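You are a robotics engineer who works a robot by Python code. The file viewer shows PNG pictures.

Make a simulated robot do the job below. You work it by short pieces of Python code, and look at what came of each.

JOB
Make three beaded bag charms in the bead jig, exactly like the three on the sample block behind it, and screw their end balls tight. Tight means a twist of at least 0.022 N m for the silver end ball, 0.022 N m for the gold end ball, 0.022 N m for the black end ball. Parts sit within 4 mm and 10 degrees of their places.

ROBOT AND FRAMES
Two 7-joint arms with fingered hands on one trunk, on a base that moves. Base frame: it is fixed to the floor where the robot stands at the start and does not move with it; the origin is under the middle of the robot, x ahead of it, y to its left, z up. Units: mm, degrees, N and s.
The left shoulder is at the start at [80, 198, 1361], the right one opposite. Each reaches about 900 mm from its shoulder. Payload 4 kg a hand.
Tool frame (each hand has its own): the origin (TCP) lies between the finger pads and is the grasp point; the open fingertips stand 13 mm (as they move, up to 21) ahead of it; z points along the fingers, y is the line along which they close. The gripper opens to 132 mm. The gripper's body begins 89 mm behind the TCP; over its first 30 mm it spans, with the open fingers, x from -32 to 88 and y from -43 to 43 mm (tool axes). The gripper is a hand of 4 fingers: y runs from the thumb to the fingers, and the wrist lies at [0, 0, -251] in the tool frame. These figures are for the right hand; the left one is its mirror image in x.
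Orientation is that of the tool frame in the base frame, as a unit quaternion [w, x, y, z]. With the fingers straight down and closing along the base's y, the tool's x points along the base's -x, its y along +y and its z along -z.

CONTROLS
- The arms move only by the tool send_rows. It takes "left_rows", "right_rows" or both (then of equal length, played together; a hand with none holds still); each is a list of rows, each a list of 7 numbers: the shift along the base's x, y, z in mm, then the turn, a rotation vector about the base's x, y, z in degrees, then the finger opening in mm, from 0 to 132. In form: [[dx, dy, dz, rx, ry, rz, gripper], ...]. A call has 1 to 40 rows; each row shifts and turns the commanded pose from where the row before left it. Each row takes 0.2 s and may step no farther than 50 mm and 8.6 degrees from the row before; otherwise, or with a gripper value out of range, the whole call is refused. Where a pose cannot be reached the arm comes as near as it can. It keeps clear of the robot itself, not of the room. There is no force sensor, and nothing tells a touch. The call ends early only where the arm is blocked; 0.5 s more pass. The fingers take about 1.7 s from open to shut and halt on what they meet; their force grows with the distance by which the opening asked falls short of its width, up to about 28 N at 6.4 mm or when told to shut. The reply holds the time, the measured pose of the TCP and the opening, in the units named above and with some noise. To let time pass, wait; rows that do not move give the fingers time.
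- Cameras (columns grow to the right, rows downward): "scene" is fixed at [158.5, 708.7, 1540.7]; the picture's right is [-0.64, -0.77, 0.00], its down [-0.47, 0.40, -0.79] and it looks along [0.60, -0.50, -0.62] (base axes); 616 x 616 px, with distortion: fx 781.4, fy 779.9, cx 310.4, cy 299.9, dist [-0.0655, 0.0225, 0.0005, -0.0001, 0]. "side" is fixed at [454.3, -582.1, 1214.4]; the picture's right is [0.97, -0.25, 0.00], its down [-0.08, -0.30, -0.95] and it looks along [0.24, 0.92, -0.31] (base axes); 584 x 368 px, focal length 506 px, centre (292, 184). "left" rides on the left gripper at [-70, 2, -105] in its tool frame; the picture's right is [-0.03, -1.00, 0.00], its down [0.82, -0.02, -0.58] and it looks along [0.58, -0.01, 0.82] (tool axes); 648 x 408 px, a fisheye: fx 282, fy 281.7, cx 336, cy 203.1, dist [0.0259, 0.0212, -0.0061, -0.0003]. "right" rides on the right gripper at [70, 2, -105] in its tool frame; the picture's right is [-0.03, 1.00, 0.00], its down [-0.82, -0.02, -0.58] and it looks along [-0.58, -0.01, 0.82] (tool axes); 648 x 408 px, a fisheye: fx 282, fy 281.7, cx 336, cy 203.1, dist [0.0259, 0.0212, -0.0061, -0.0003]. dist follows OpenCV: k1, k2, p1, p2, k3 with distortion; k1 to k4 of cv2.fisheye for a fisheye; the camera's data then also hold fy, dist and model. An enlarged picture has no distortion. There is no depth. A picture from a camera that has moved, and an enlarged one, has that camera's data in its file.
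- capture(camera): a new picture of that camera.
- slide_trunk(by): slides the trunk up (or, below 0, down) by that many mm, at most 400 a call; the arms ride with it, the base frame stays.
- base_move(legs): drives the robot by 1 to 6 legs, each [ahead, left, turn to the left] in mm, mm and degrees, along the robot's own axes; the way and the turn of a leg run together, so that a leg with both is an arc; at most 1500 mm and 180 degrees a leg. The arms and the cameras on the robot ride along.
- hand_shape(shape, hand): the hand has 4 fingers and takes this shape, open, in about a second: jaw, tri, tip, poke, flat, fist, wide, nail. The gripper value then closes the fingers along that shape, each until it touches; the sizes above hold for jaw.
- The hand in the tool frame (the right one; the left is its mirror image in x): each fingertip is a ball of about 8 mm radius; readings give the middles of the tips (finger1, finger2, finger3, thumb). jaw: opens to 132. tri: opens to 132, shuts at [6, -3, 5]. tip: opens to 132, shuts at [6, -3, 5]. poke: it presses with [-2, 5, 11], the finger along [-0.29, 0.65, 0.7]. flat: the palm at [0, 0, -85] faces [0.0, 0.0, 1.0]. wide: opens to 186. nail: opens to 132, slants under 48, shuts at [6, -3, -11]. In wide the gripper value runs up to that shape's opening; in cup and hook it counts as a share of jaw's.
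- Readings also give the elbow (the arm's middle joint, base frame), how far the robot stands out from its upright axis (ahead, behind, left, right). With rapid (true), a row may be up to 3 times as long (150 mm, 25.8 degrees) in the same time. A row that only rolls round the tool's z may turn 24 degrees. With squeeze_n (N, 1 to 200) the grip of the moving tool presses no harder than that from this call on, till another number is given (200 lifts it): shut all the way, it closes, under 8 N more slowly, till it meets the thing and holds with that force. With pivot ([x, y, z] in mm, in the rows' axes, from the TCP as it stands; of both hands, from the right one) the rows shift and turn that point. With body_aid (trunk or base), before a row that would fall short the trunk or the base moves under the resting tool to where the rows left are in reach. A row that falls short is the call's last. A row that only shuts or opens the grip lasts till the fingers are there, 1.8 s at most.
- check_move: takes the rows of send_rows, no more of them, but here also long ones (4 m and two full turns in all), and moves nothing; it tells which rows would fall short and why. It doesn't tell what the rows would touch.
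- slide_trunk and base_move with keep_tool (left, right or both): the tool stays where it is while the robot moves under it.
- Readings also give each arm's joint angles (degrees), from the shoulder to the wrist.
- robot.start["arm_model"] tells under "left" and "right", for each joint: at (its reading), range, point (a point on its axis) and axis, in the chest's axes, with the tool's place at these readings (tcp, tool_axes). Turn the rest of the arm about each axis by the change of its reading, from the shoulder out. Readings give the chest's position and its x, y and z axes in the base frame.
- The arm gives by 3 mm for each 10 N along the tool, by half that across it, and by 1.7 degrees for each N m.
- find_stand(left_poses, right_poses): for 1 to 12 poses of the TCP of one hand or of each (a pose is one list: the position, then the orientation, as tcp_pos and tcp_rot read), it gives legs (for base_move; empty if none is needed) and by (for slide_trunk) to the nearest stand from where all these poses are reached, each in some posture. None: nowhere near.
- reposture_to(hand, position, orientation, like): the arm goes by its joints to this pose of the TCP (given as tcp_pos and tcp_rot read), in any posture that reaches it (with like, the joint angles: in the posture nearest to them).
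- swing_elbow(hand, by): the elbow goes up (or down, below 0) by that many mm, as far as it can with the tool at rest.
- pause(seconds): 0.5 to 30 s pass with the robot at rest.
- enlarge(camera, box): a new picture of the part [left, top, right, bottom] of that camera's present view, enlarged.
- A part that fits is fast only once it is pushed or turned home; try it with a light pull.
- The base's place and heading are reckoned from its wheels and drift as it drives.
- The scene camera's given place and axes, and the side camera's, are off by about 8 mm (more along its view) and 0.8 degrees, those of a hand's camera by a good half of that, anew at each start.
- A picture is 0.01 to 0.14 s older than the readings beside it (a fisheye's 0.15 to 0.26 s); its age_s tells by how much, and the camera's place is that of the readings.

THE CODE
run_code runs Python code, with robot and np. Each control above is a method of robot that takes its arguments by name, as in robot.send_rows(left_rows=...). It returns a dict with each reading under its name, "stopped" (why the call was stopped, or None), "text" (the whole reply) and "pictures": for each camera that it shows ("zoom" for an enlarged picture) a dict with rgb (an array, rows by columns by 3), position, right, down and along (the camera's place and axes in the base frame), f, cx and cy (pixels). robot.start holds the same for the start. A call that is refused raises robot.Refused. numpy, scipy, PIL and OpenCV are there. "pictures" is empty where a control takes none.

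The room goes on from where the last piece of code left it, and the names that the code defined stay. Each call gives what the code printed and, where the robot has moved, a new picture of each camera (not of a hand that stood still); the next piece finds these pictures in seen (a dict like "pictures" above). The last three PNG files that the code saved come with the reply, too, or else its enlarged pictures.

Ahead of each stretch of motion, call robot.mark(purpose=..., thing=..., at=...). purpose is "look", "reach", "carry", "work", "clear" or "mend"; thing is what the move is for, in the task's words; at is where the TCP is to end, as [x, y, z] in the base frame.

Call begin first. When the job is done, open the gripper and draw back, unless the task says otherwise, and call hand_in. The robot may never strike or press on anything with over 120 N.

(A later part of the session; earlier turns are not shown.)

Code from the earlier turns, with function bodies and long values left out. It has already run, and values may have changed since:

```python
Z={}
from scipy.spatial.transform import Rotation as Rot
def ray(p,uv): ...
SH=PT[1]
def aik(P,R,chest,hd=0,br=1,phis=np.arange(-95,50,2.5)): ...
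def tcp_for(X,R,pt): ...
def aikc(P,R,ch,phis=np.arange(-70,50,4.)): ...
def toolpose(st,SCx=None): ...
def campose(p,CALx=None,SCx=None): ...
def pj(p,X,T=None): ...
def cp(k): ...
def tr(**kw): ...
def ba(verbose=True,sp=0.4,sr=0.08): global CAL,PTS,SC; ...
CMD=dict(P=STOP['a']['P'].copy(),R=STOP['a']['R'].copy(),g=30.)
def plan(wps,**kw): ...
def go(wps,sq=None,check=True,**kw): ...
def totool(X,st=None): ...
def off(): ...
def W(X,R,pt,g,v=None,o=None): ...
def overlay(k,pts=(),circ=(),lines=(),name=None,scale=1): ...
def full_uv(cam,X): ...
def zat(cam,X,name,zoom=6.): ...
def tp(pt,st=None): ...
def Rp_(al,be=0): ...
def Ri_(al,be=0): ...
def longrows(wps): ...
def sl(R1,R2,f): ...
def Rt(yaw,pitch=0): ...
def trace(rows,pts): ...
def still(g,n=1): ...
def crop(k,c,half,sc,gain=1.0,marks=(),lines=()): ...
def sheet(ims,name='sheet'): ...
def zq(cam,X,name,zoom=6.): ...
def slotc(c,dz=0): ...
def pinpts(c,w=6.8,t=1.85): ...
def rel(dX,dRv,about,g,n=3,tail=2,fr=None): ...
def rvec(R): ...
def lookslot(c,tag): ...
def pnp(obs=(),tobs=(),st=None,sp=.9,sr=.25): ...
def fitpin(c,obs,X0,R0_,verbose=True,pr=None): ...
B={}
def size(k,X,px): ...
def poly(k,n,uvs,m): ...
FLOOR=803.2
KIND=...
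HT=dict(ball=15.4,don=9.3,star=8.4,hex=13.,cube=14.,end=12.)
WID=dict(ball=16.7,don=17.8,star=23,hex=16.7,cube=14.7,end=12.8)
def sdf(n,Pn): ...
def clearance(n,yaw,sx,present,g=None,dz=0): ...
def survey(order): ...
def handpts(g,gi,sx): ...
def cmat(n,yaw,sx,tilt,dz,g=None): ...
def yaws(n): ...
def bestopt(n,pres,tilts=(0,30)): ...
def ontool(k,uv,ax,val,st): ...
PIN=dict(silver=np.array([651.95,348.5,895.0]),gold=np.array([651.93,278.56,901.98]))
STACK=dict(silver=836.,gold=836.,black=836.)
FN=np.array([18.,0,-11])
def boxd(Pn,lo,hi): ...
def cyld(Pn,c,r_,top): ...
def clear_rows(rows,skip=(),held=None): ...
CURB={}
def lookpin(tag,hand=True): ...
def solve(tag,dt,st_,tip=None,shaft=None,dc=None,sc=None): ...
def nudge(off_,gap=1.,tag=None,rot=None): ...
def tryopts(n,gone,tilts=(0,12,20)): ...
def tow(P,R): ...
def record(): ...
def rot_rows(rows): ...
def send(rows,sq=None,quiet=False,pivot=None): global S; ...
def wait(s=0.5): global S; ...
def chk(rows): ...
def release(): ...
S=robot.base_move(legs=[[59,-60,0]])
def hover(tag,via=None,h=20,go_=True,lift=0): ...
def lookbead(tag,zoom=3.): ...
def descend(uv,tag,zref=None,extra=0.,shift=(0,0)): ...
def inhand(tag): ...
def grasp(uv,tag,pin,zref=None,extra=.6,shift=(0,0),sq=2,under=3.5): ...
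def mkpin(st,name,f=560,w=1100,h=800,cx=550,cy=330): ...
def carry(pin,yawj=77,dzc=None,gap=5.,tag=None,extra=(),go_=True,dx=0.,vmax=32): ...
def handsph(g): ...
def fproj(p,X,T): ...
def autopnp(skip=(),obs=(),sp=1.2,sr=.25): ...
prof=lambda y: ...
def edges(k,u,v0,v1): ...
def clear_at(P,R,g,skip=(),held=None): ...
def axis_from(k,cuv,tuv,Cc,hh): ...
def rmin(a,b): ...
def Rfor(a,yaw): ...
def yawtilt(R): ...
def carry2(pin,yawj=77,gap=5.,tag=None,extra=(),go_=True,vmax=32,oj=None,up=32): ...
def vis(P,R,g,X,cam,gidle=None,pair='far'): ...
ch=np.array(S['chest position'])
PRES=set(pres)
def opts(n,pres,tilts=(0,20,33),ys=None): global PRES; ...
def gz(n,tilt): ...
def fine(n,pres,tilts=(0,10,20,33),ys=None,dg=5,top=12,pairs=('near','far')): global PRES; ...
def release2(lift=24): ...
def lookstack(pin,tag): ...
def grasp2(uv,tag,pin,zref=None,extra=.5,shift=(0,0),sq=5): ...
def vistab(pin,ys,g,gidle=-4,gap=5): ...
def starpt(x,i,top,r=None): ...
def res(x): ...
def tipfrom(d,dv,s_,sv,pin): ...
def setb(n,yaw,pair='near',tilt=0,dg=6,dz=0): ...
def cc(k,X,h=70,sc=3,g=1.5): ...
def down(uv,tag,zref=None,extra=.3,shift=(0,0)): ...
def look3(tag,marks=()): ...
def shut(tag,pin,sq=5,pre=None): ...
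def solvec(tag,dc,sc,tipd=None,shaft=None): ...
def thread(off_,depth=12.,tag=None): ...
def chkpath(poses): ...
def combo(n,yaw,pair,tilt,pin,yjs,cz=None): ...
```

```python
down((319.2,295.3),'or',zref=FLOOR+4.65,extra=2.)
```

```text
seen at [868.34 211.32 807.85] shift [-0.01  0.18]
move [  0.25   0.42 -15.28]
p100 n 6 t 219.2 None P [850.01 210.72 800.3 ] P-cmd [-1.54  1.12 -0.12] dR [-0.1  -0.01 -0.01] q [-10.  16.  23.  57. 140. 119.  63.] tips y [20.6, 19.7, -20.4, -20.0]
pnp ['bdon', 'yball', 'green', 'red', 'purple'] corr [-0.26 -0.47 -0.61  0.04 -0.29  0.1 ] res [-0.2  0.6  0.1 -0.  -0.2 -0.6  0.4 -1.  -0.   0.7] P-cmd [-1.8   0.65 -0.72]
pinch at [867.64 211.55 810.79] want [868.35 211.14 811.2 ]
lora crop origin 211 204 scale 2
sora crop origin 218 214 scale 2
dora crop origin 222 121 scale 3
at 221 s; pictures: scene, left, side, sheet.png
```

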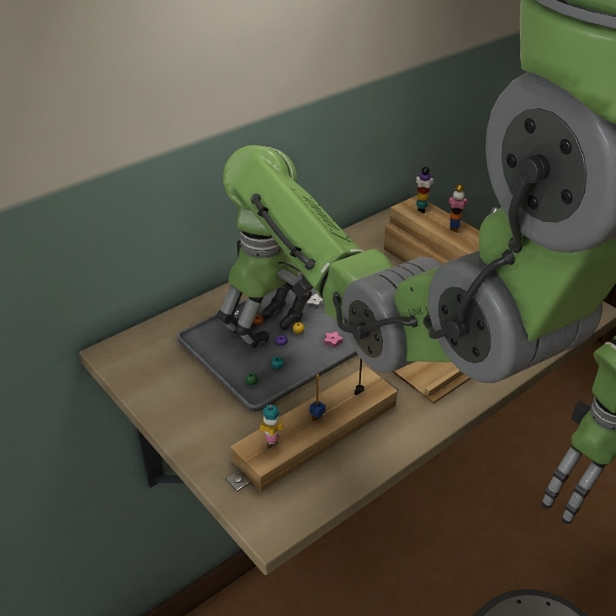

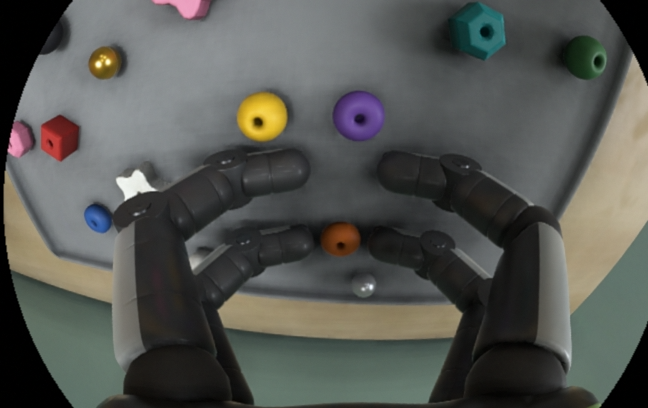

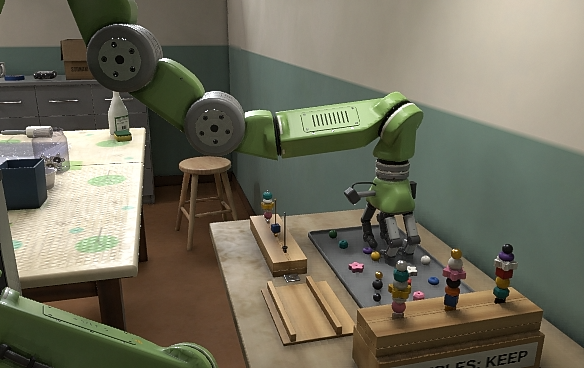

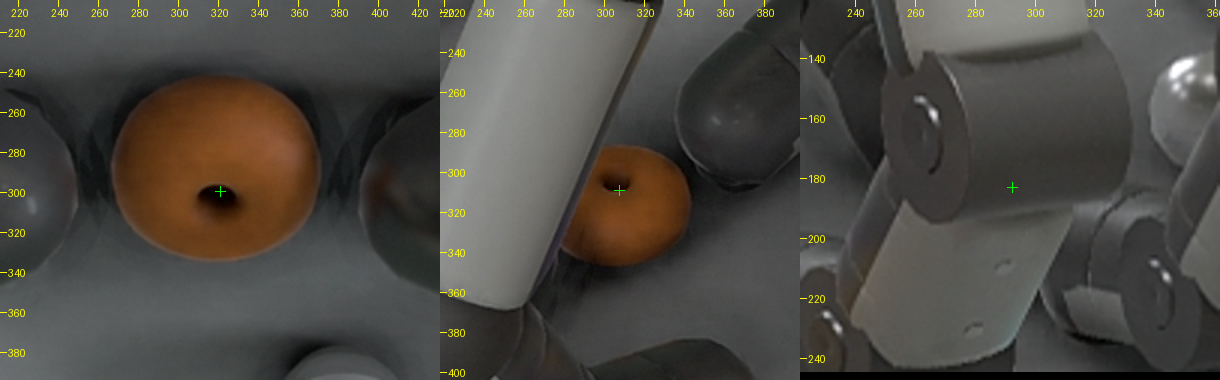

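```python
send(still(0,1)+still(0,2),sq=14);sheet(look3('or2'));print(S['left_fingertips'])
```

```text
p101 n 3 t 221.9 None P [850.38 210.77 800.34] P-cmd [-1.17  1.17 -0.07] dR [-0.09 -0.08 -0.03] q [-10.  16.  23.  57. 140. 119.  63.] tips y [7.0, 15.9, -15.9, -9.3]
lor2 crop origin 211 204 scale 2
sor2 crop origin 217 212 scale 2
dor2 crop origin 224 122 scale 3
[[-17.5, 7.0, -10.6], [18.0, 15.9, -10.3], [18.6, -15.9, -10.3], [-17.6, -9.3, -9.8]]
at 222 s; pictures: scene, left, side, sheet.png
```

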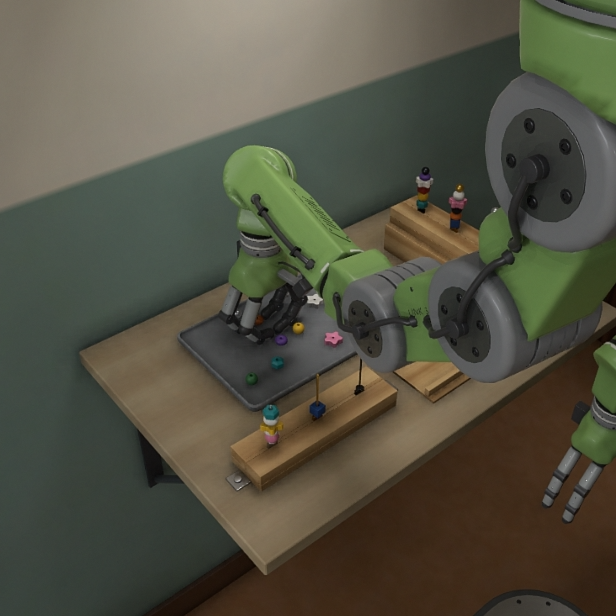

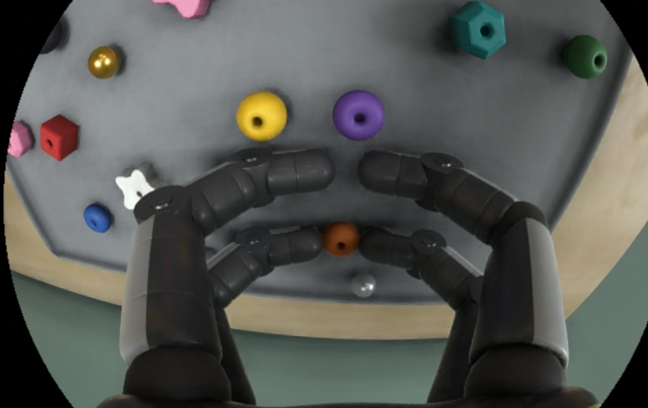

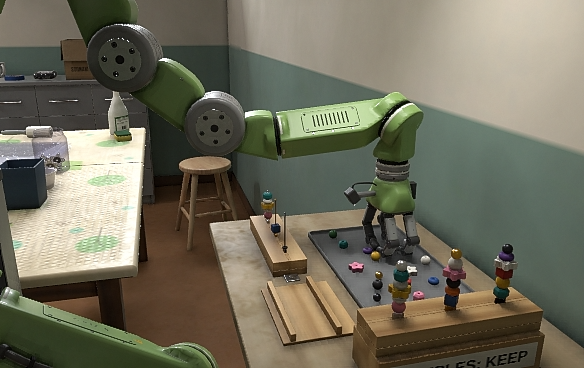

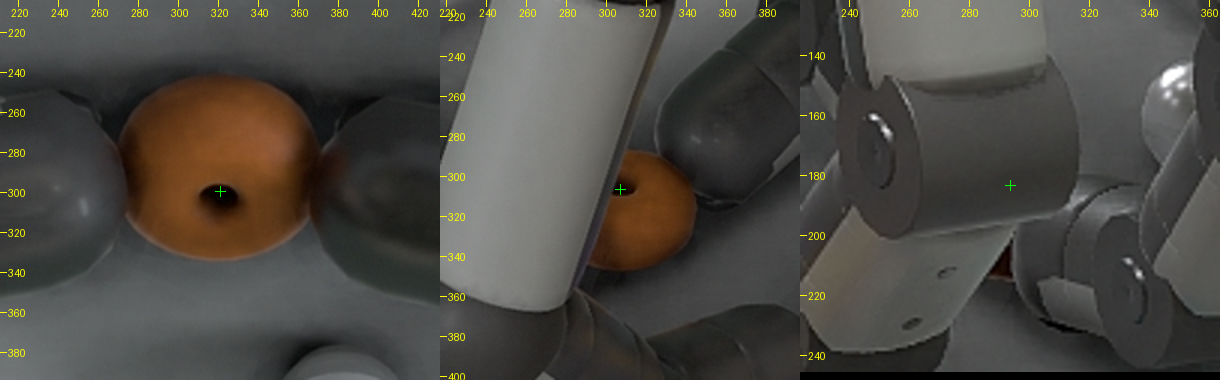

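```python
send(still(0,5));sheet(look3('or3'));print(S['left_fingertips'],S['left_opening'])
```

```text
p102 n 5 t 223.1 None P [849.51 210.57 799.53] P-cmd [-2.04  0.97 -0.89] dR [-0.09  0.11 -0.11] q [-10.  16.  23.  57. 140. 119.  63.] tips y [3.9, 13.3, -13.1, -6.4]
lor3 crop origin 211 204 scale 2
sor3 crop origin 220 213 scale 2
dor3 crop origin 221 122 scale 3
[[-18.1, 3.9, -11.7], [17.4, 13.3, -11.9], [18.6, -13.1, -12.0], [-17.7, -6.4, -12.2]] 4.3
at 223 s; pictures: scene, left, side, sheet.png
```

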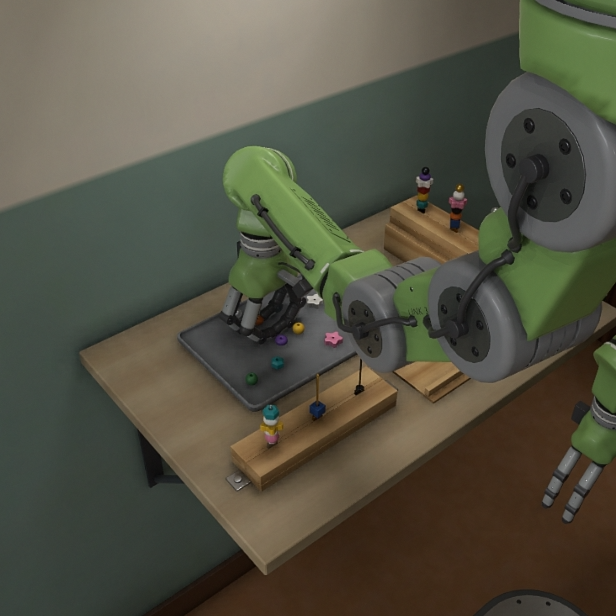

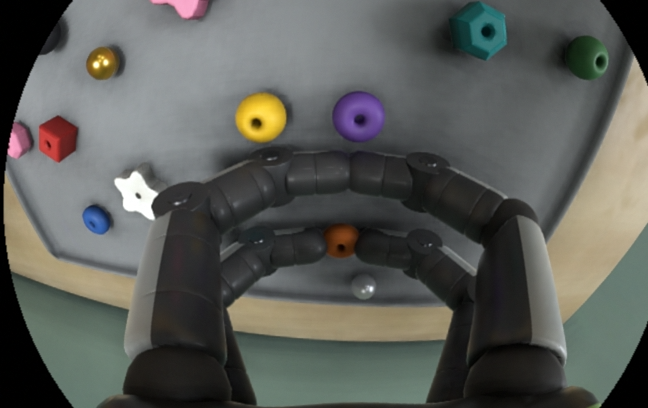

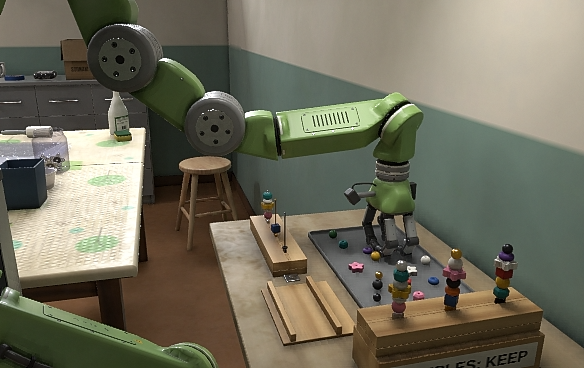

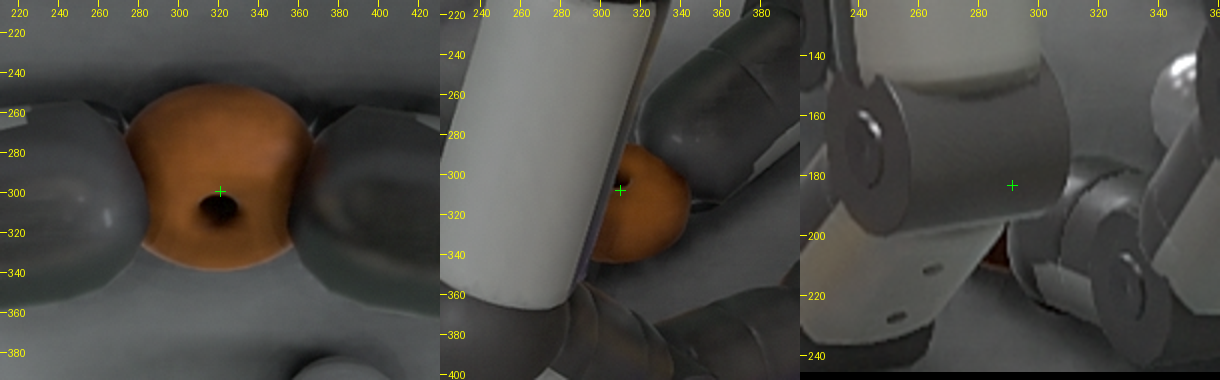

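```python
robot.mark(purpose='carry',thing='orange donut bead',at=list(PIN['gold']+[0,0,-8]))
send([[0,0,d,0,0,0,0] for d in(3,5,4,0,0)]);sheet(look3('or4'));print(S['left_fingertips'],S['left_opening'])
```

```text
p103 n 5 t 224.2 None P [849.87 211.15 811.03] P-cmd [-1.68  1.55 -1.38] dR [ 0.03  0.2  -0.  ] q [-10.  16.  25.  58. 138. 122.  61.] tips y [3.9, 13.2, -13.1, -6.4]
lor4 crop origin 211 204 scale 2
sor4 crop origin 218 213 scale 2
dor4 crop origin 221 123 scale 3
[[-18.1, 3.9, -11.7], [18.2, 13.2, -11.7], [18.6, -13.1, -12.0], [-17.7, -6.4, -12.2]] 4.3
at 224 s; pictures: scene, left, side, sheet.png
```

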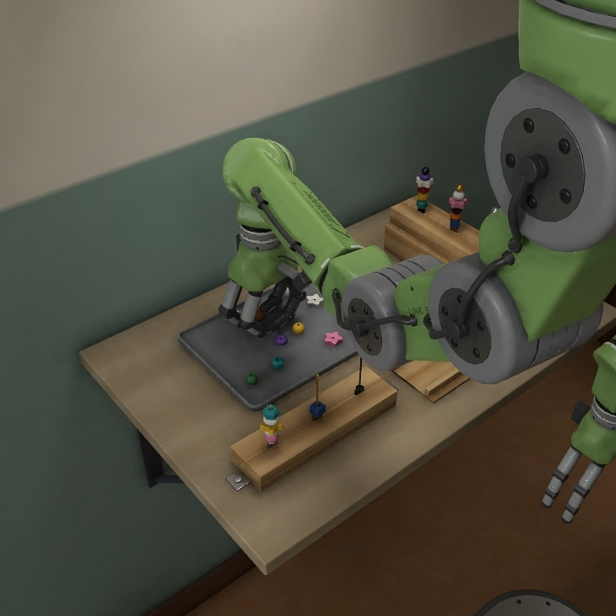

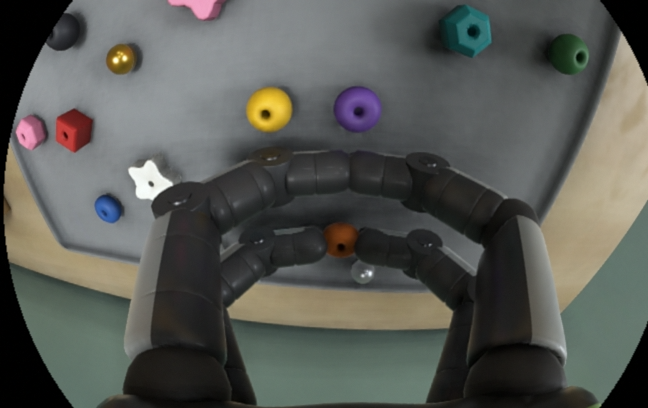

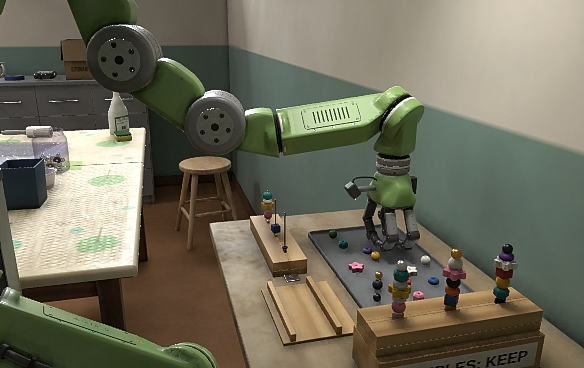

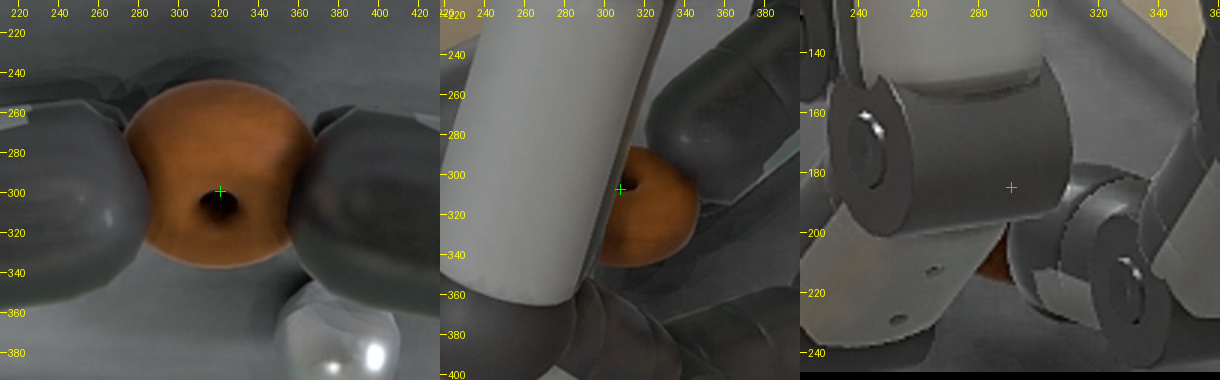

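```python
def cray(k,uv,x=None,zz=None):
    o,d=ray(cp(k),uv);P,R=toolpose(Z[k]['stop']);ot,dt=R.T@(o-P),R.T@d
    return ot+dt*((x-ot[0])/dt[0] if x is not None else (zz-ot[2])/dt[2])
print(cray('lora',(319.3,288),zz=-7.9),cray('lor4',(320,290.5),x=18.2))
CURB['c']=cray('lor4',(320,290.5),x=18.2);CURB['a']=np.array([0,0,-1.])
carry2('gold',yawj=120,gap=4.5,oj=(np.array([-2.1,.3,-2.]),np.eye(3)),vmax=32,tag='or5')
```

```text
[18.28  0.25 -7.9 ] [18.2   0.14 -8.61]
rows 15 clear (13.3, 'purple', 0)
p104 n 15 t 227.9 None P [641.71 295.16 902.39] P-cmd [-3.21  0.91 -2.09] dR [ 0.2   0.02 -0.25] q [  0. -50.  76.  85. 123. 144. -28.] tips y [3.9, 13.2, -13.1, -6.4]
dor5 crop origin 249 140 scale 5
sor5 crop origin 244 231 scale 3
lor5 crop origin 237 142 scale 2
pred top: side [287.01 167.32] scene [309.36 289.38]  tip: side [291.35 209.2 ] scene [306.88 335.32]
at 228 s; pictures: scene, left, side, sheet.png
```

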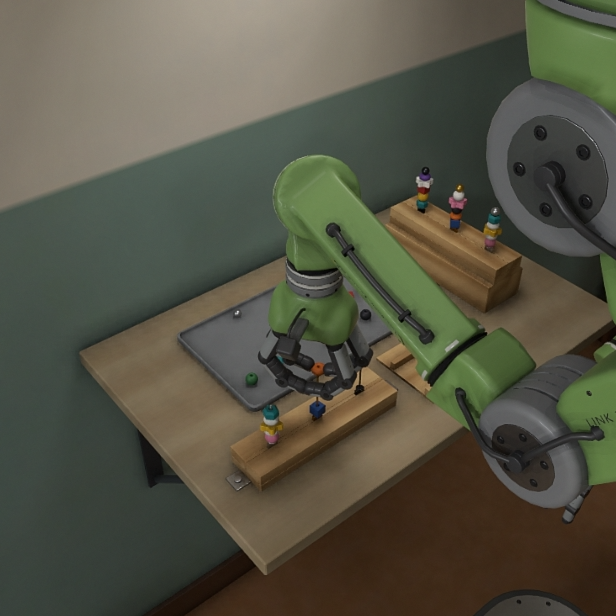

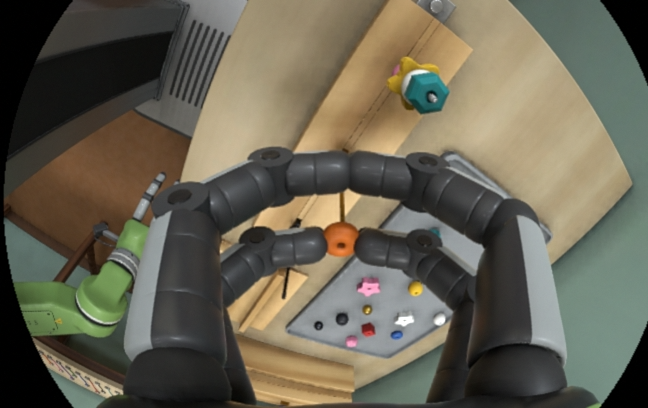

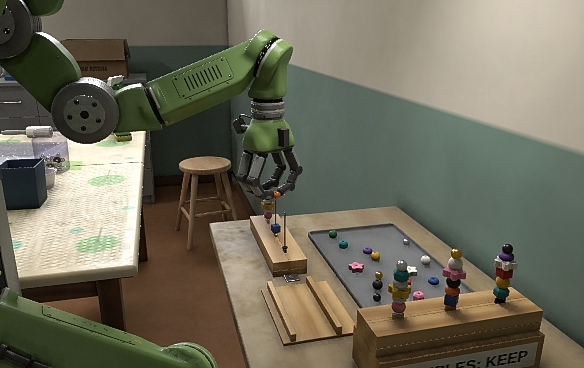

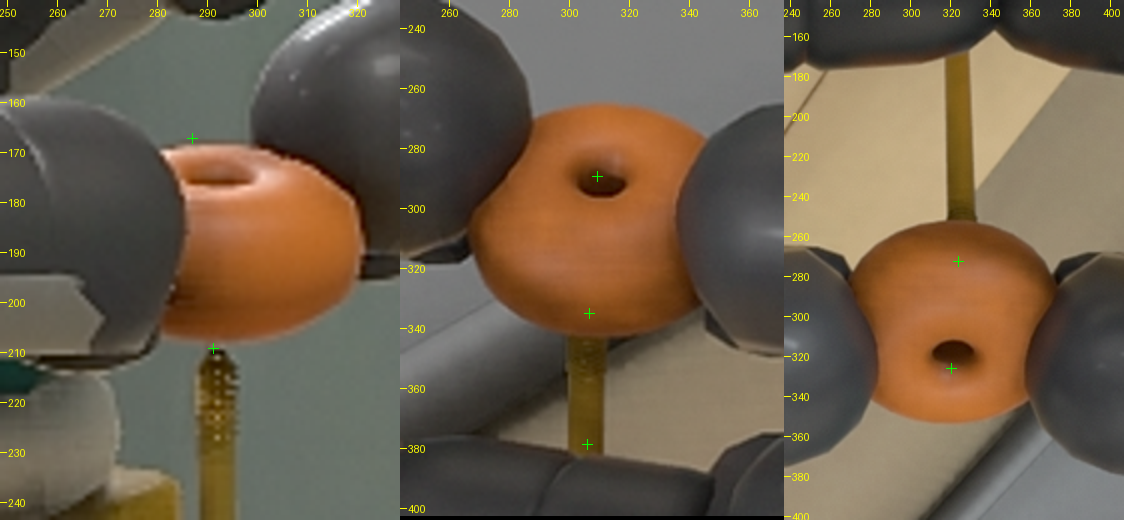

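```python
o=solvec('or5',(291.7,188),(311,304),(291.8,222),(305.7,365))
print('hand cam: centre',pj(Z['lor5'],CURB['bot']+[0,0,4.65]),'seen (321,302.5)','shaft',pj(Z['lor5'],PIN['gold']-[0,0,6]),pj(Z['lor5'],PIN['gold']-[0,0,30]),'seen (325.5,250),(323,170)')
```

```text
tip [651.91 278.72 901.93] centre [651.87 277.56 909.44] [0.2, 0.2] bot-tip [-0.05 -1.16  2.86] in tool [20.3  -0.09 -7.12]
hand cam: centre [321.32 308.22] seen (321,302.5) shaft [324.15 249.92] [322.3  173.08] seen (325.5,250),(323,170)
at 228 s; pictures: none, as the robot has not moved
```

```python
for dep in(12,15,18): print(dep,clear_at(CMD['P']+[-2.5,1.5,-2]-np.array([0,0,3+dep]),CMD['R'],24,skip=('goldpin',)))
thread(np.array([-.1,-1.15,2.9]),depth=12,tag='or6')
```

```text
12 (np.float64(7.819634436263595), 'silverstack')
15 (np.float64(5.858557180380227), 'silverstack')
18 (np.float64(4.309379488966071), 'silverstack')
p105 n 9 t 229.9 None P [642.39 296.32 887.17] P-cmd [-2.63  0.91 -2.4 ] dR [ 0.07 -0.03 -0.17] q [  0. -48.  72.  86. 125. 142. -26.] tips y [3.9, 13.2, -13.1, -6.4]
dor6 crop origin 250 163 scale 5
sor6 crop origin 243 259 scale 3
lor6 crop origin 234 175 scale 2
pred top: side [288.65 212.13] scene [304.51 346.05]  tip: side [291.71 209.17] scene [309.38 335.01]
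at 230 s; pictures: scene, left, side, sheet.png
```

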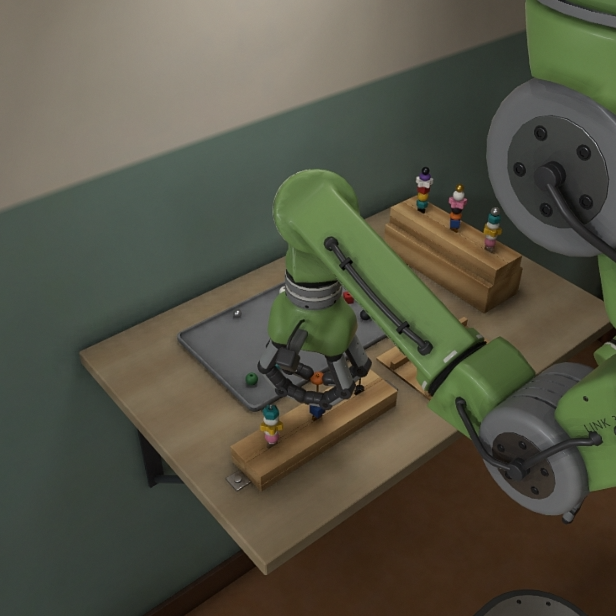

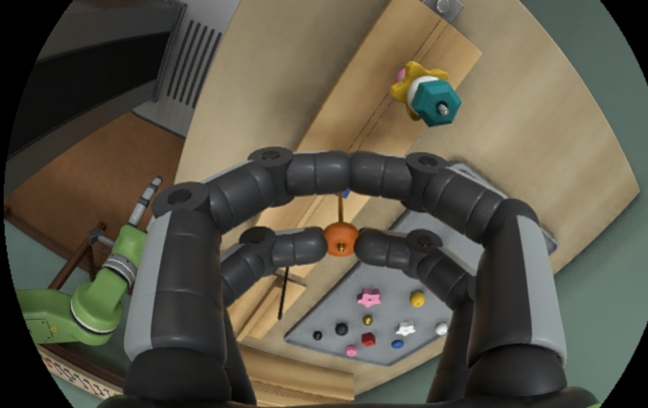

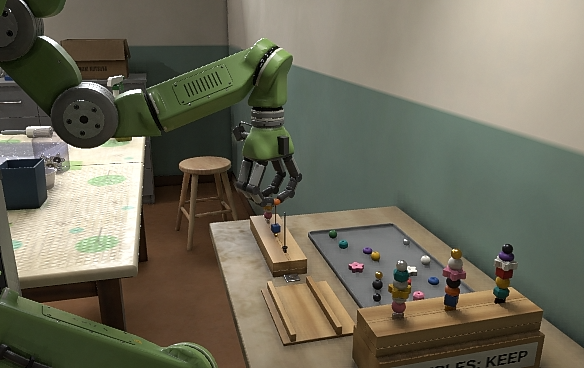

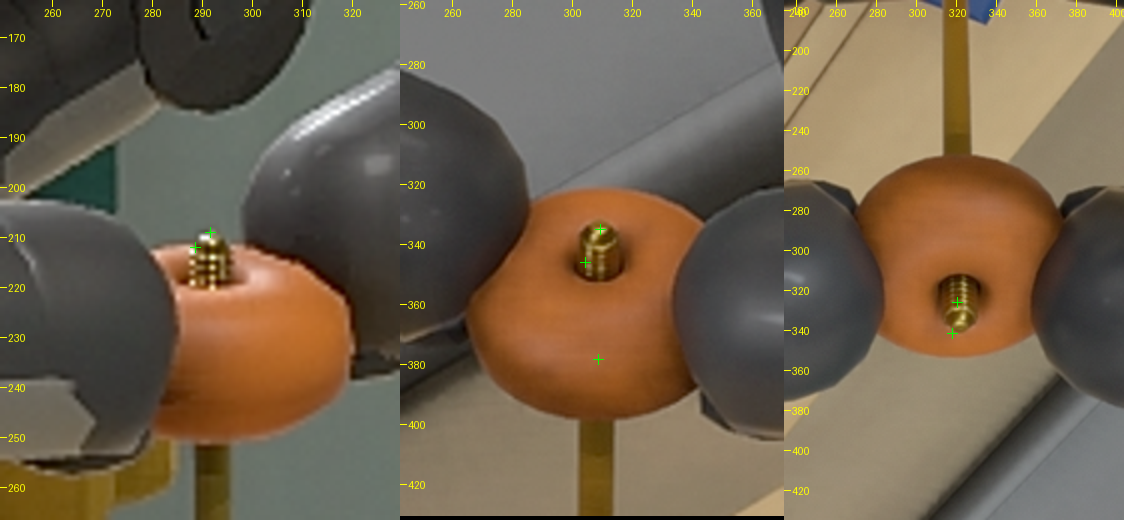

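```python
release2(lift=22)
sheet(lookstack('gold','or7'),'stack')
setb('silver',180,'far',0,dg=6.5)
b=CURB;P0=tcp_for(b['X'],b['R'],b['pt']);print([clear_at(P0,b['R'],g,skip=('silver',)) for g in(b['g'],9,-4)])
rows=hover('sb',h=15,go_=False)
c=np.array([18.,0,-9]);T=PIN['silver']+[0,0,1]
def pz(y,T=T,c=c): return (tcp_for(T,Rt(y,0),c),Rt(y,0))
pre=[(P0+[0,0,60],b['R']),(P0,b['R']),(P0+[0,0,60],b['R']),(pz(120)[0]+[0,0,25],Rt(120,0)),pz(120)]
print(chkpath(pre+[pz(y) for y in range(90,-61,-30)]))
print(chkpath(pre+[pz(y) for y in range(150,341,30)]))
print([(y,round(float(clear_at(*pz(y),19,skip=('silverpin',))[0]),1)) for y in range(-30,331,20)])
```

```text
p106 n 5 t 232.1 None P [642.93 296.91 909.45] P-cmd [-2.09  1.5  -2.13] dR [ 0.17 -0.26 -0.32] q [  1. -50.  78.  85. 122. 146. -30.] tips y [20.2, 20.8, -20.5, -19.8]
dsor7 crop origin 232 60 scale 2
ssor7 crop origin 238 182 scale 2
[(np.float64(5.393993679062579), 'rim'), (np.float64(5.393993679062579), 'rim'), (np.float64(5.393993679062579), 'rim')]
rows 13 clear (10.0, 'silver', 10)
 row 6, 12, 13 (row 6: the arm would meet the robot's body; short by 10.0 mm and 2.0 degrees; another p /13
 row 6 (row 6: the arm would meet the robot's body; short by 10.0 mm and 2.0 degrees; another posture o /14
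[(-30, 11.1), (-10, 20.5), (10, 20.3), (30, 29.2), (50, 42.5), (70, 55.3), (90, 61.6), (110, 55.5), (130, 42.9), (150, 29.5), (170, 20.5), (190, 20.3), (210, 11.4), (230, 7.1), (250, 19.3), (270, 27.6), (290, 19.5), (310, 7.3), (330, 11.1)]
at 232 s; pictures: scene, left, side, stack.png
```

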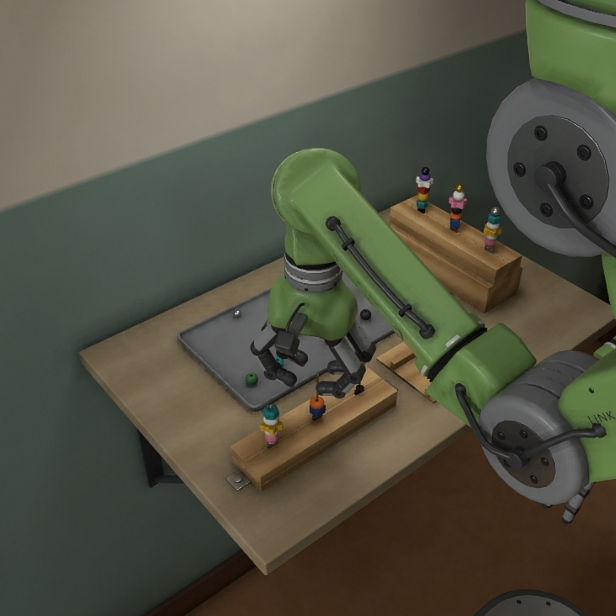

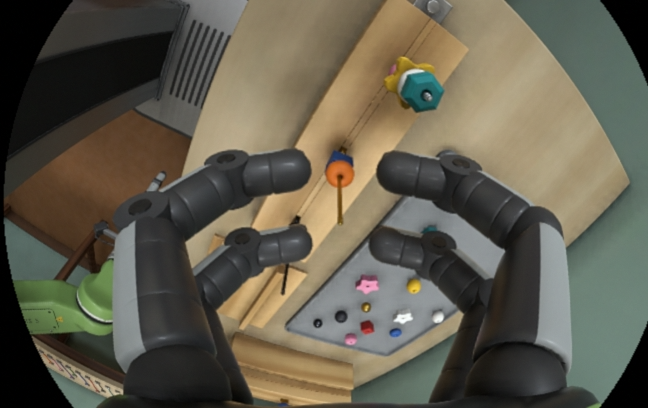

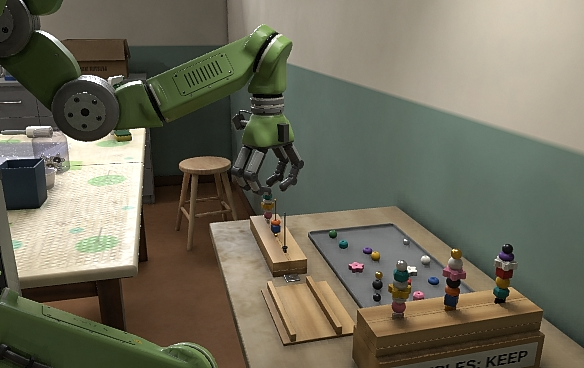

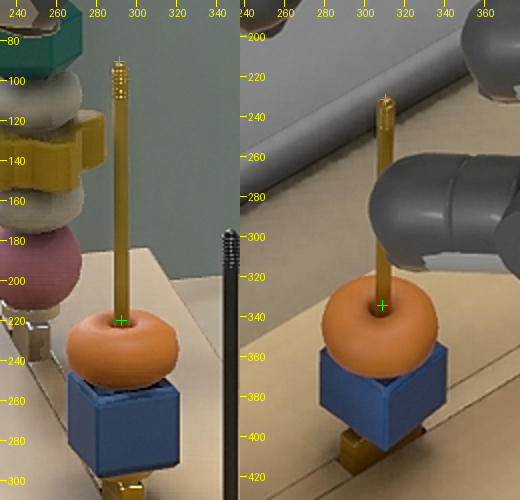

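```python
print(SH,ch,S['chest position'],S['left_elbow'],S['left_joint angles'])
for j in robot.start['arm_model']['left']['joints'] if 'joints' in robot.start['arm_model']['left'] else [robot.start['arm_model']['left']]: print(j)
for y,dz in((120,25),(120,0),(0,0),(250,0)):
    P,R=pz(y);P=P+[0,0,dz];print('yaw',y,dz)
    for ph in range(-60,41,15):
        o=aik(P,R,ch,phis=[ph]);print('   ',ph,round(o[0]),np.round(o[2]))
```

```text
[ 79.1 197.3   0.2] [ 291.1   91.8 1321. ] [290.5, 90.6, 1320.5] [344.3, 290.3, 1081.5] [0.6, -50.3, 77.7, 84.7, 121.5, 145.9, -30.0]
{'at': [-4.56, -59.29, 92.71, 83.79, 108.91, 160.57, -156.53], 'range': [[-107.0, 107.0], [-66.0, 124.0], [-26.0, 95.0], [2.0, 147.0], [-164.0, 164.0], [-164.0, 164.0], [-172.0, 172.0]], 'point': [[79.0, 197.3, 100.3], [79.1, 197.3, 0.2], [-64.8, 208.8, -85.6], [57.5, 199.1, -205.9], [160.5, 190.9, -193.2], [344.3, 176.2, -98.2], [344.4, 176.2, -168.2]], 'axis': [[-0.0007, -0.0001, 1.0], [-0.0795, -0.9968, -0.0002], [-0.0795, -0.9968, -0.0002], [-0.0795, -0.9968, -0.0002], [-0.8862, 0.0708, -0.4579], [-0.7948, 0.3449, 0.4993], [-0.0011, 0.0001, 1.0]], 'slides': [False, False, False, False, False, False, False], 'tcp': [344.6, 176.2, -349.6], 'tool_axes': [[-1.0, -0.0001, -0.001], [-0.0001, 1.0, -0.0001], [0.0011, -0.0001, -1.0]]}
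yaw 120 25
    -60 -73 [ 15.  69. 108. 220. 169.  43.   4.]
    -45 -72 [ 15.  55. 138. 219. 164.  60.  -2.]
    -30 -73 [ 15. -24. 162. -71. 158.  79.  -8.]
    -15 -46 [ 15. -90. 141.  30. 150.  98. -15.]
    0 -17 [ 15. -72. 112.  57. 139. 119. -26.]
    15 16 [ 15. -50.  79.  82. 122. 146. -44.]
    30 -99 [0. 0. 0. 0. 0. 0. 0.]
yaw 120 0
    -60 -77 [ 15.  58. 114. 224. 169.  43.   4.]
    -45 -84 [ 15.  38. 143. 231. 164.  60.  -2.]
    -30 -62 [ 15. -62. 157. -28. 158.  79.  -8.]
    -15 -37 [ 15. -82. 132.  32. 150.  98. -15.]
    0 -7 [ 15. -66. 102.  60. 139. 119. -26.]
    15 23 [ 15. -43.  67.  88. 122. 146. -44.]
    30 -99 [0. 0. 0. 0. 0. 0. 0.]
yaw 0 0
    -60 -85 [  11.   58.  107.  232.  169.   43. -112.]
    -45 -94 [  11.   35.  136.  241.  164.   60. -117.]
    -30 -56 [  11.  -33.  151.  -52.  158.   79. -124.]
    -15 -37 [  11.  -70.  132.   19.  150.   98. -131.]
    0 -8 [  11.  -59.  103.   53.  140.  119. -142.]
    15 12 [  11.  -38.   67.   83.  122.  146. -160.]
    30 -99 [0. 0. 0. 0. 0. 0. 0.]
yaw 250 0
    -60 -76 [  9.  59. 115. 223. 169.  43. 140.]
    -45 -82 [  9.  38. 144. 229. 164.  60. 135.]
    -30 -62 [  9. -69. 157. -22. 158.  79. 129.]
    -15 -37 [  9. -84. 132.  34. 150.  98. 121.]
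    0 -7 [  9. -67. 102.  62. 139. 119. 111.]
    15 22 [  9. -44.  67.  89. 122. 146.  93.]
    30 -99 [0. 0. 0. 0. 0. 0. 0.]
at 232 s; pictures: none, as the robot has not moved
```

```python
PL=[('silver',180,'far',0),('kball',30,'far',33),('pstar',169,'far',15),('wball',10,'far',30),('gold',175,'far',0),('teal2',84,'far',33),('teal2',144,'far',33),('yball',90,'far',33),('red',58,'far',33),('wstar',109,'far',0),('purple',120,'far',0),('black',190,'near',0),('black',5,'far',0)]
keep=dict(CURB)
for a_ in PL:
    setb(*a_);b=CURB;P=tcp_for(b['X'],b['R'],b['pt']);print(a_,[(round(aikc(P,b['R'],ch+[0,0,dz])[0])) for dz in(0,20,35,50)],np.round(aikc(P,b['R'],ch+[0,0,35])[2]))
for pin in PIN:
    for y in(0,120,250):
        P,R=pz(y,PIN[pin]+[0,0,20]);print(pin,y,[(round(aikc(P,R,ch+[0,0,dz])[0]),round(aikc(P,R,ch+[0,0,dz])[2][1])) for dz in(0,20,35,50)])
CURB.update(keep);print(S['trunk travel left (down, up)'])
```

```text
('silver', 180, 'far', 0) [23, 20, 17, 15] [ -7.  25.  18.  44. 147. 105.  64.]
('kball', 30, 'far', 33) [48, 46, 45, 43] [-41.  -5.  32.  63. 119.  96. -46.]
('pstar', 169, 'far', 15) [34, 34, 33, 32] [-18.  18.   7.  70. 127. 141.  43.]
('wball', 10, 'far', 30) [25, 24, 22, 21] [-21.  11.  19.  61. 142.  77. -77.]
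('gold', 175, 'far', 0) [30, 26, 23, 23] [-23.   5.  25.  64. 141. 116.  69.]
('teal2', 84, 'far', 33) [53, 53, 52, 53] [-22.   2.  26.  62. 105. 123. -30.]
('teal2', 144, 'far', 33) [23, 23, 27, 36] [-13.  24.  25.  29. 113. 140.  12.]
('yball', 90, 'far', 33) [46, 45, 38, 33] [-27.  21.  22.  40. 109. 121. -15.]
('red', 58, 'far', 33) [46, 45, 38, 32] [-39.  21.  21.  40. 114. 106. -24.]
('wstar', 109, 'far', 0) [23, 23, 20, 17] [-18.  24.  10.  57. 144. 111.   1.]
('purple', 120, 'far', 0) [30, 26, 23, 23] [ -8.   5.  26.  64. 141. 116.  -1.]
('black', 190, 'near', 0) [26, 23, 23, 20] [-30.  20.   5.  69. 141. 116.  91.]
('black', 5, 'far', 0) [26, 23, 23, 20] [-30.  21.   4.  70. 141. 116. -94.]
silver 0 [(14, -45), (16, -46), (17, -42), (17, -44)]
silver 120 [(13, -50), (13, -51), (13, -47), (16, -27)]
silver 250 [(16, -44), (19, -45), (19, -41), (19, -44)]
gold 0 [(17, -41), (22, -43), (27, -39), (27, -34)]
gold 120 [(16, -47), (18, -48), (22, -44), (27, -39)]
gold 250 [(16, -46), (18, -48), (23, -43), (27, -39)]
black 0 [(17, -38), (23, -40), (30, -36), (31, -32)]
black 120 [(16, -45), (20, -46), (24, -42), (28, -38)]
black 250 [(16, -42), (22, -44), (26, -40), (31, -35)]
[-730.0, 110.0]
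at 232 s; pictures: none, as the robot has not moved
```

```python
STACK['gold']=858.0
setb('silver',180,'far',0,dg=6.5)
hover('sb',h=15);autopnp()
print(tp(FN),B['silver'])
```

```text
rows 13 clear (10.0, 'silver', 10)
p107 n 13 t 235.2 None P [878.63 225.38 813.19] P-cmd [-2.44 -0.55 -2.51] dR [ 0.14  0.02 -0.31] q [ -8.  23.  20.  52. 140. 118.  57.] tips y [18.6, 18.8, -18.3, -17.5]
lsb crop origin 193 211 scale 3
predicted top hole [318.36 305.81]
pnp ['bdon', 'yball', 'red'] corr [ 0.41 -0.16 -0.25  0.25 -0.13 -0.05] res [-0.1  0.8 -0.3  0.2  0.7 -1.3] P-cmd [-2.03 -0.72 -2.76]
[897.02 225.03 823.97] [898.17 226.64 808.36]
at 235 s; pictures: scene, left, side, sheet.png
```

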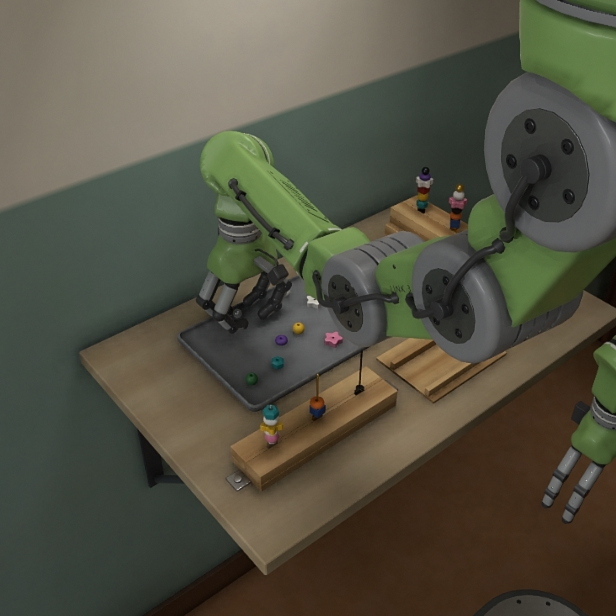

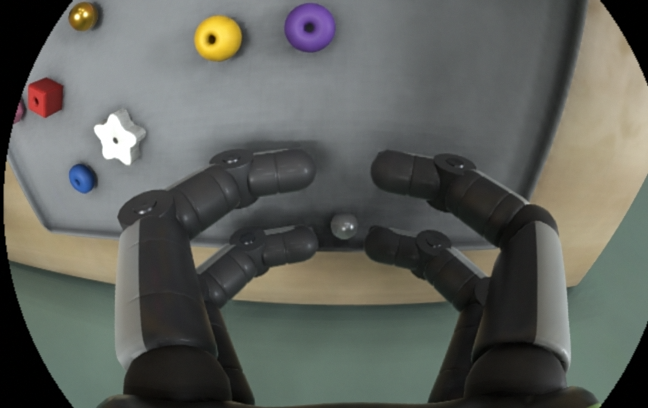

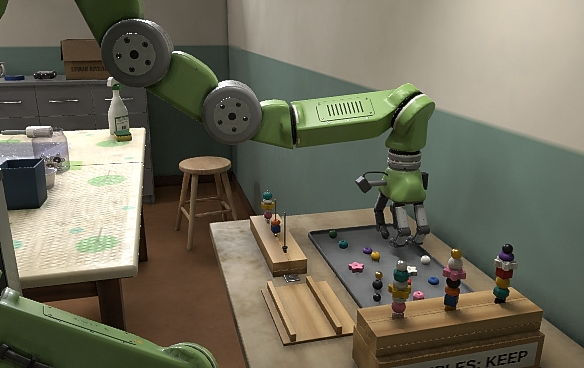

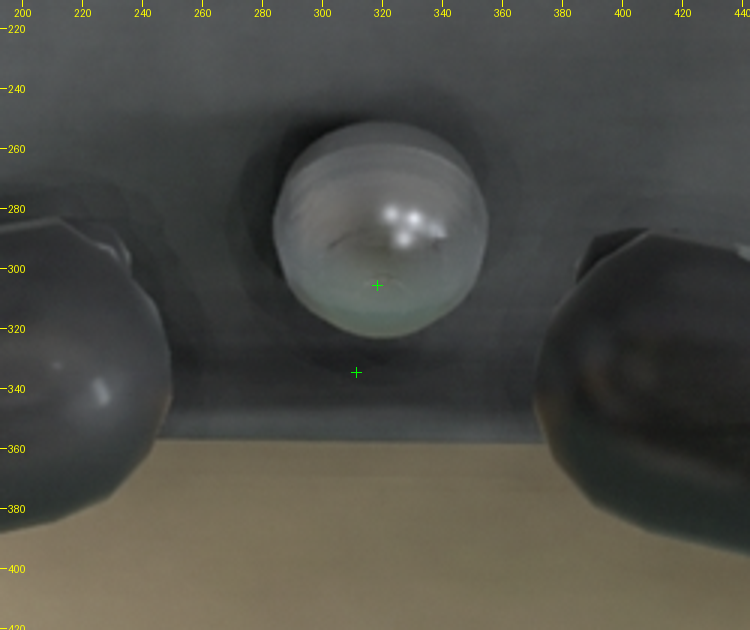

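```python
down((319.5,287.3),'sb',zref=FLOOR+5.6,extra=2.3,shift=(0,-.5))
print(cray('lsba',(320,290),zz=-8.6))
```

```text
seen at [899.54 226.84 808.8 ] shift [1.38 0.21]
move [  2.53   1.31 -15.07]
p108 n 6 t 236.5 None P [880.57 226.3  801.15] P-cmd [-3.02 -0.95  0.52] dR [ 0.04 -0.08 -0.31] q [ -8.  25.  18.  50. 142. 114.  59.] tips y [16.8, 18.8, -18.3, -18.8]
pnp ['bdon', 'yball'] corr [ 0.38  1.04 -0.71  0.39 -0.   -0.03] res [ 0.3 -0.3 -0.   0.1] P-cmd [-2.64  0.09 -0.19]
pinch at [898.94 227.15 811.46] want [898.17 226.64 811.2 ]
lsba crop origin 211 204 scale 2
ssba crop origin 219 213 scale 2
dsba crop origin 222 122 scale 3
[18.09  0.14 -8.6 ]
at 238 s; pictures: scene, left, side, sheet.png
```

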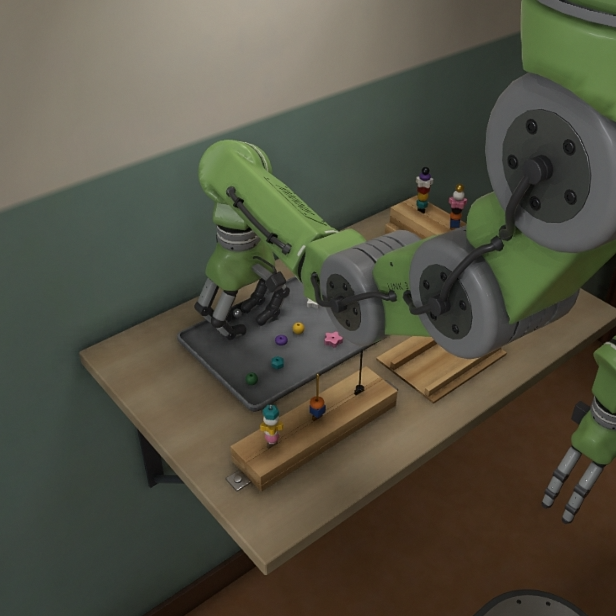

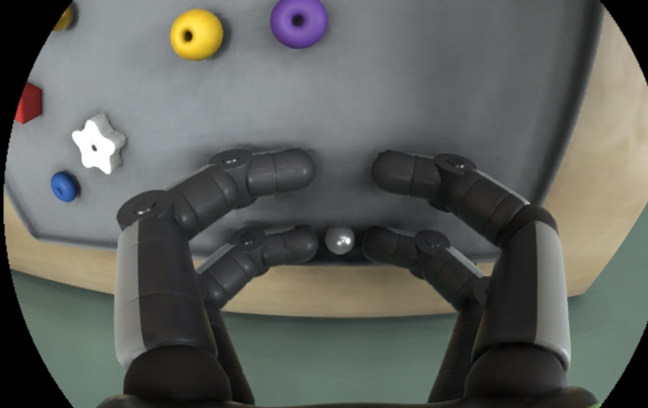

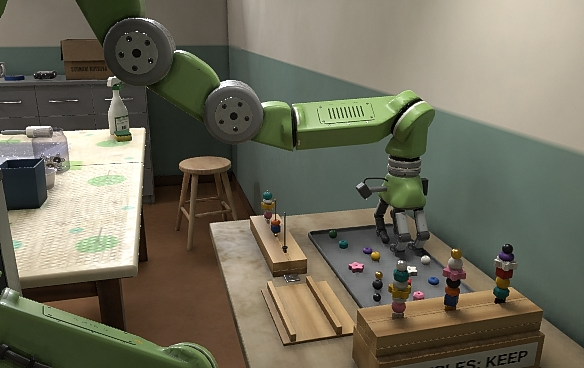

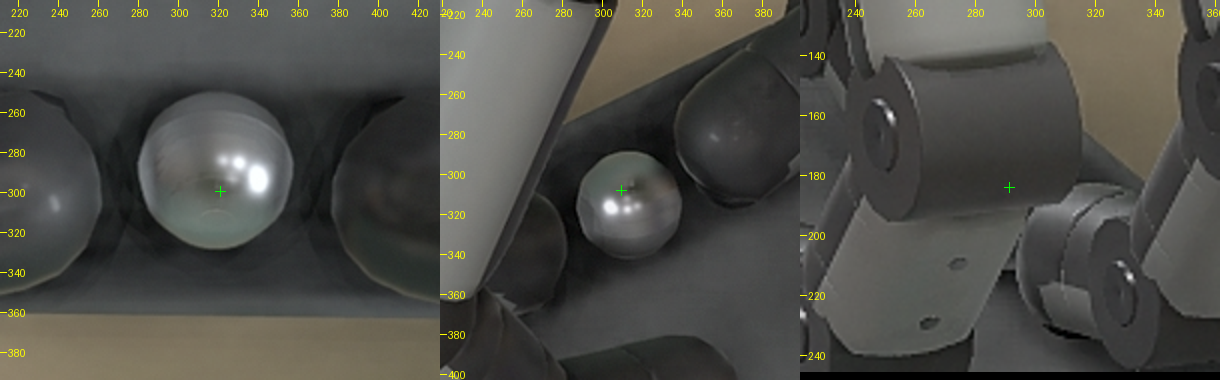

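```python
send(still(0,7),sq=14);sheet(look3('sb2'));print(S['left_fingertips'],S['left_opening'])
```

```text
p109 n 7 t 240.7 None P [881.03 226.88 799.55] P-cmd [-2.56 -0.37 -1.07] dR [ 0.16 -0.08 -0.36] q [ -8.  25.  18.  51. 142. 114.  59.] tips y [3.9, 10.8, -10.9, -6.9]
lsb2 crop origin 211 204 scale 2
ssb2 crop origin 218 212 scale 2
dsb2 crop origin 222 122 scale 3
[[-18.5, 3.9, -11.6], [18.1, 10.8, -12.6], [17.3, -10.9, -11.9], [-17.7, -6.9, -11.5]] 2.9
at 241 s; pictures: scene, left, side, sheet.png
```

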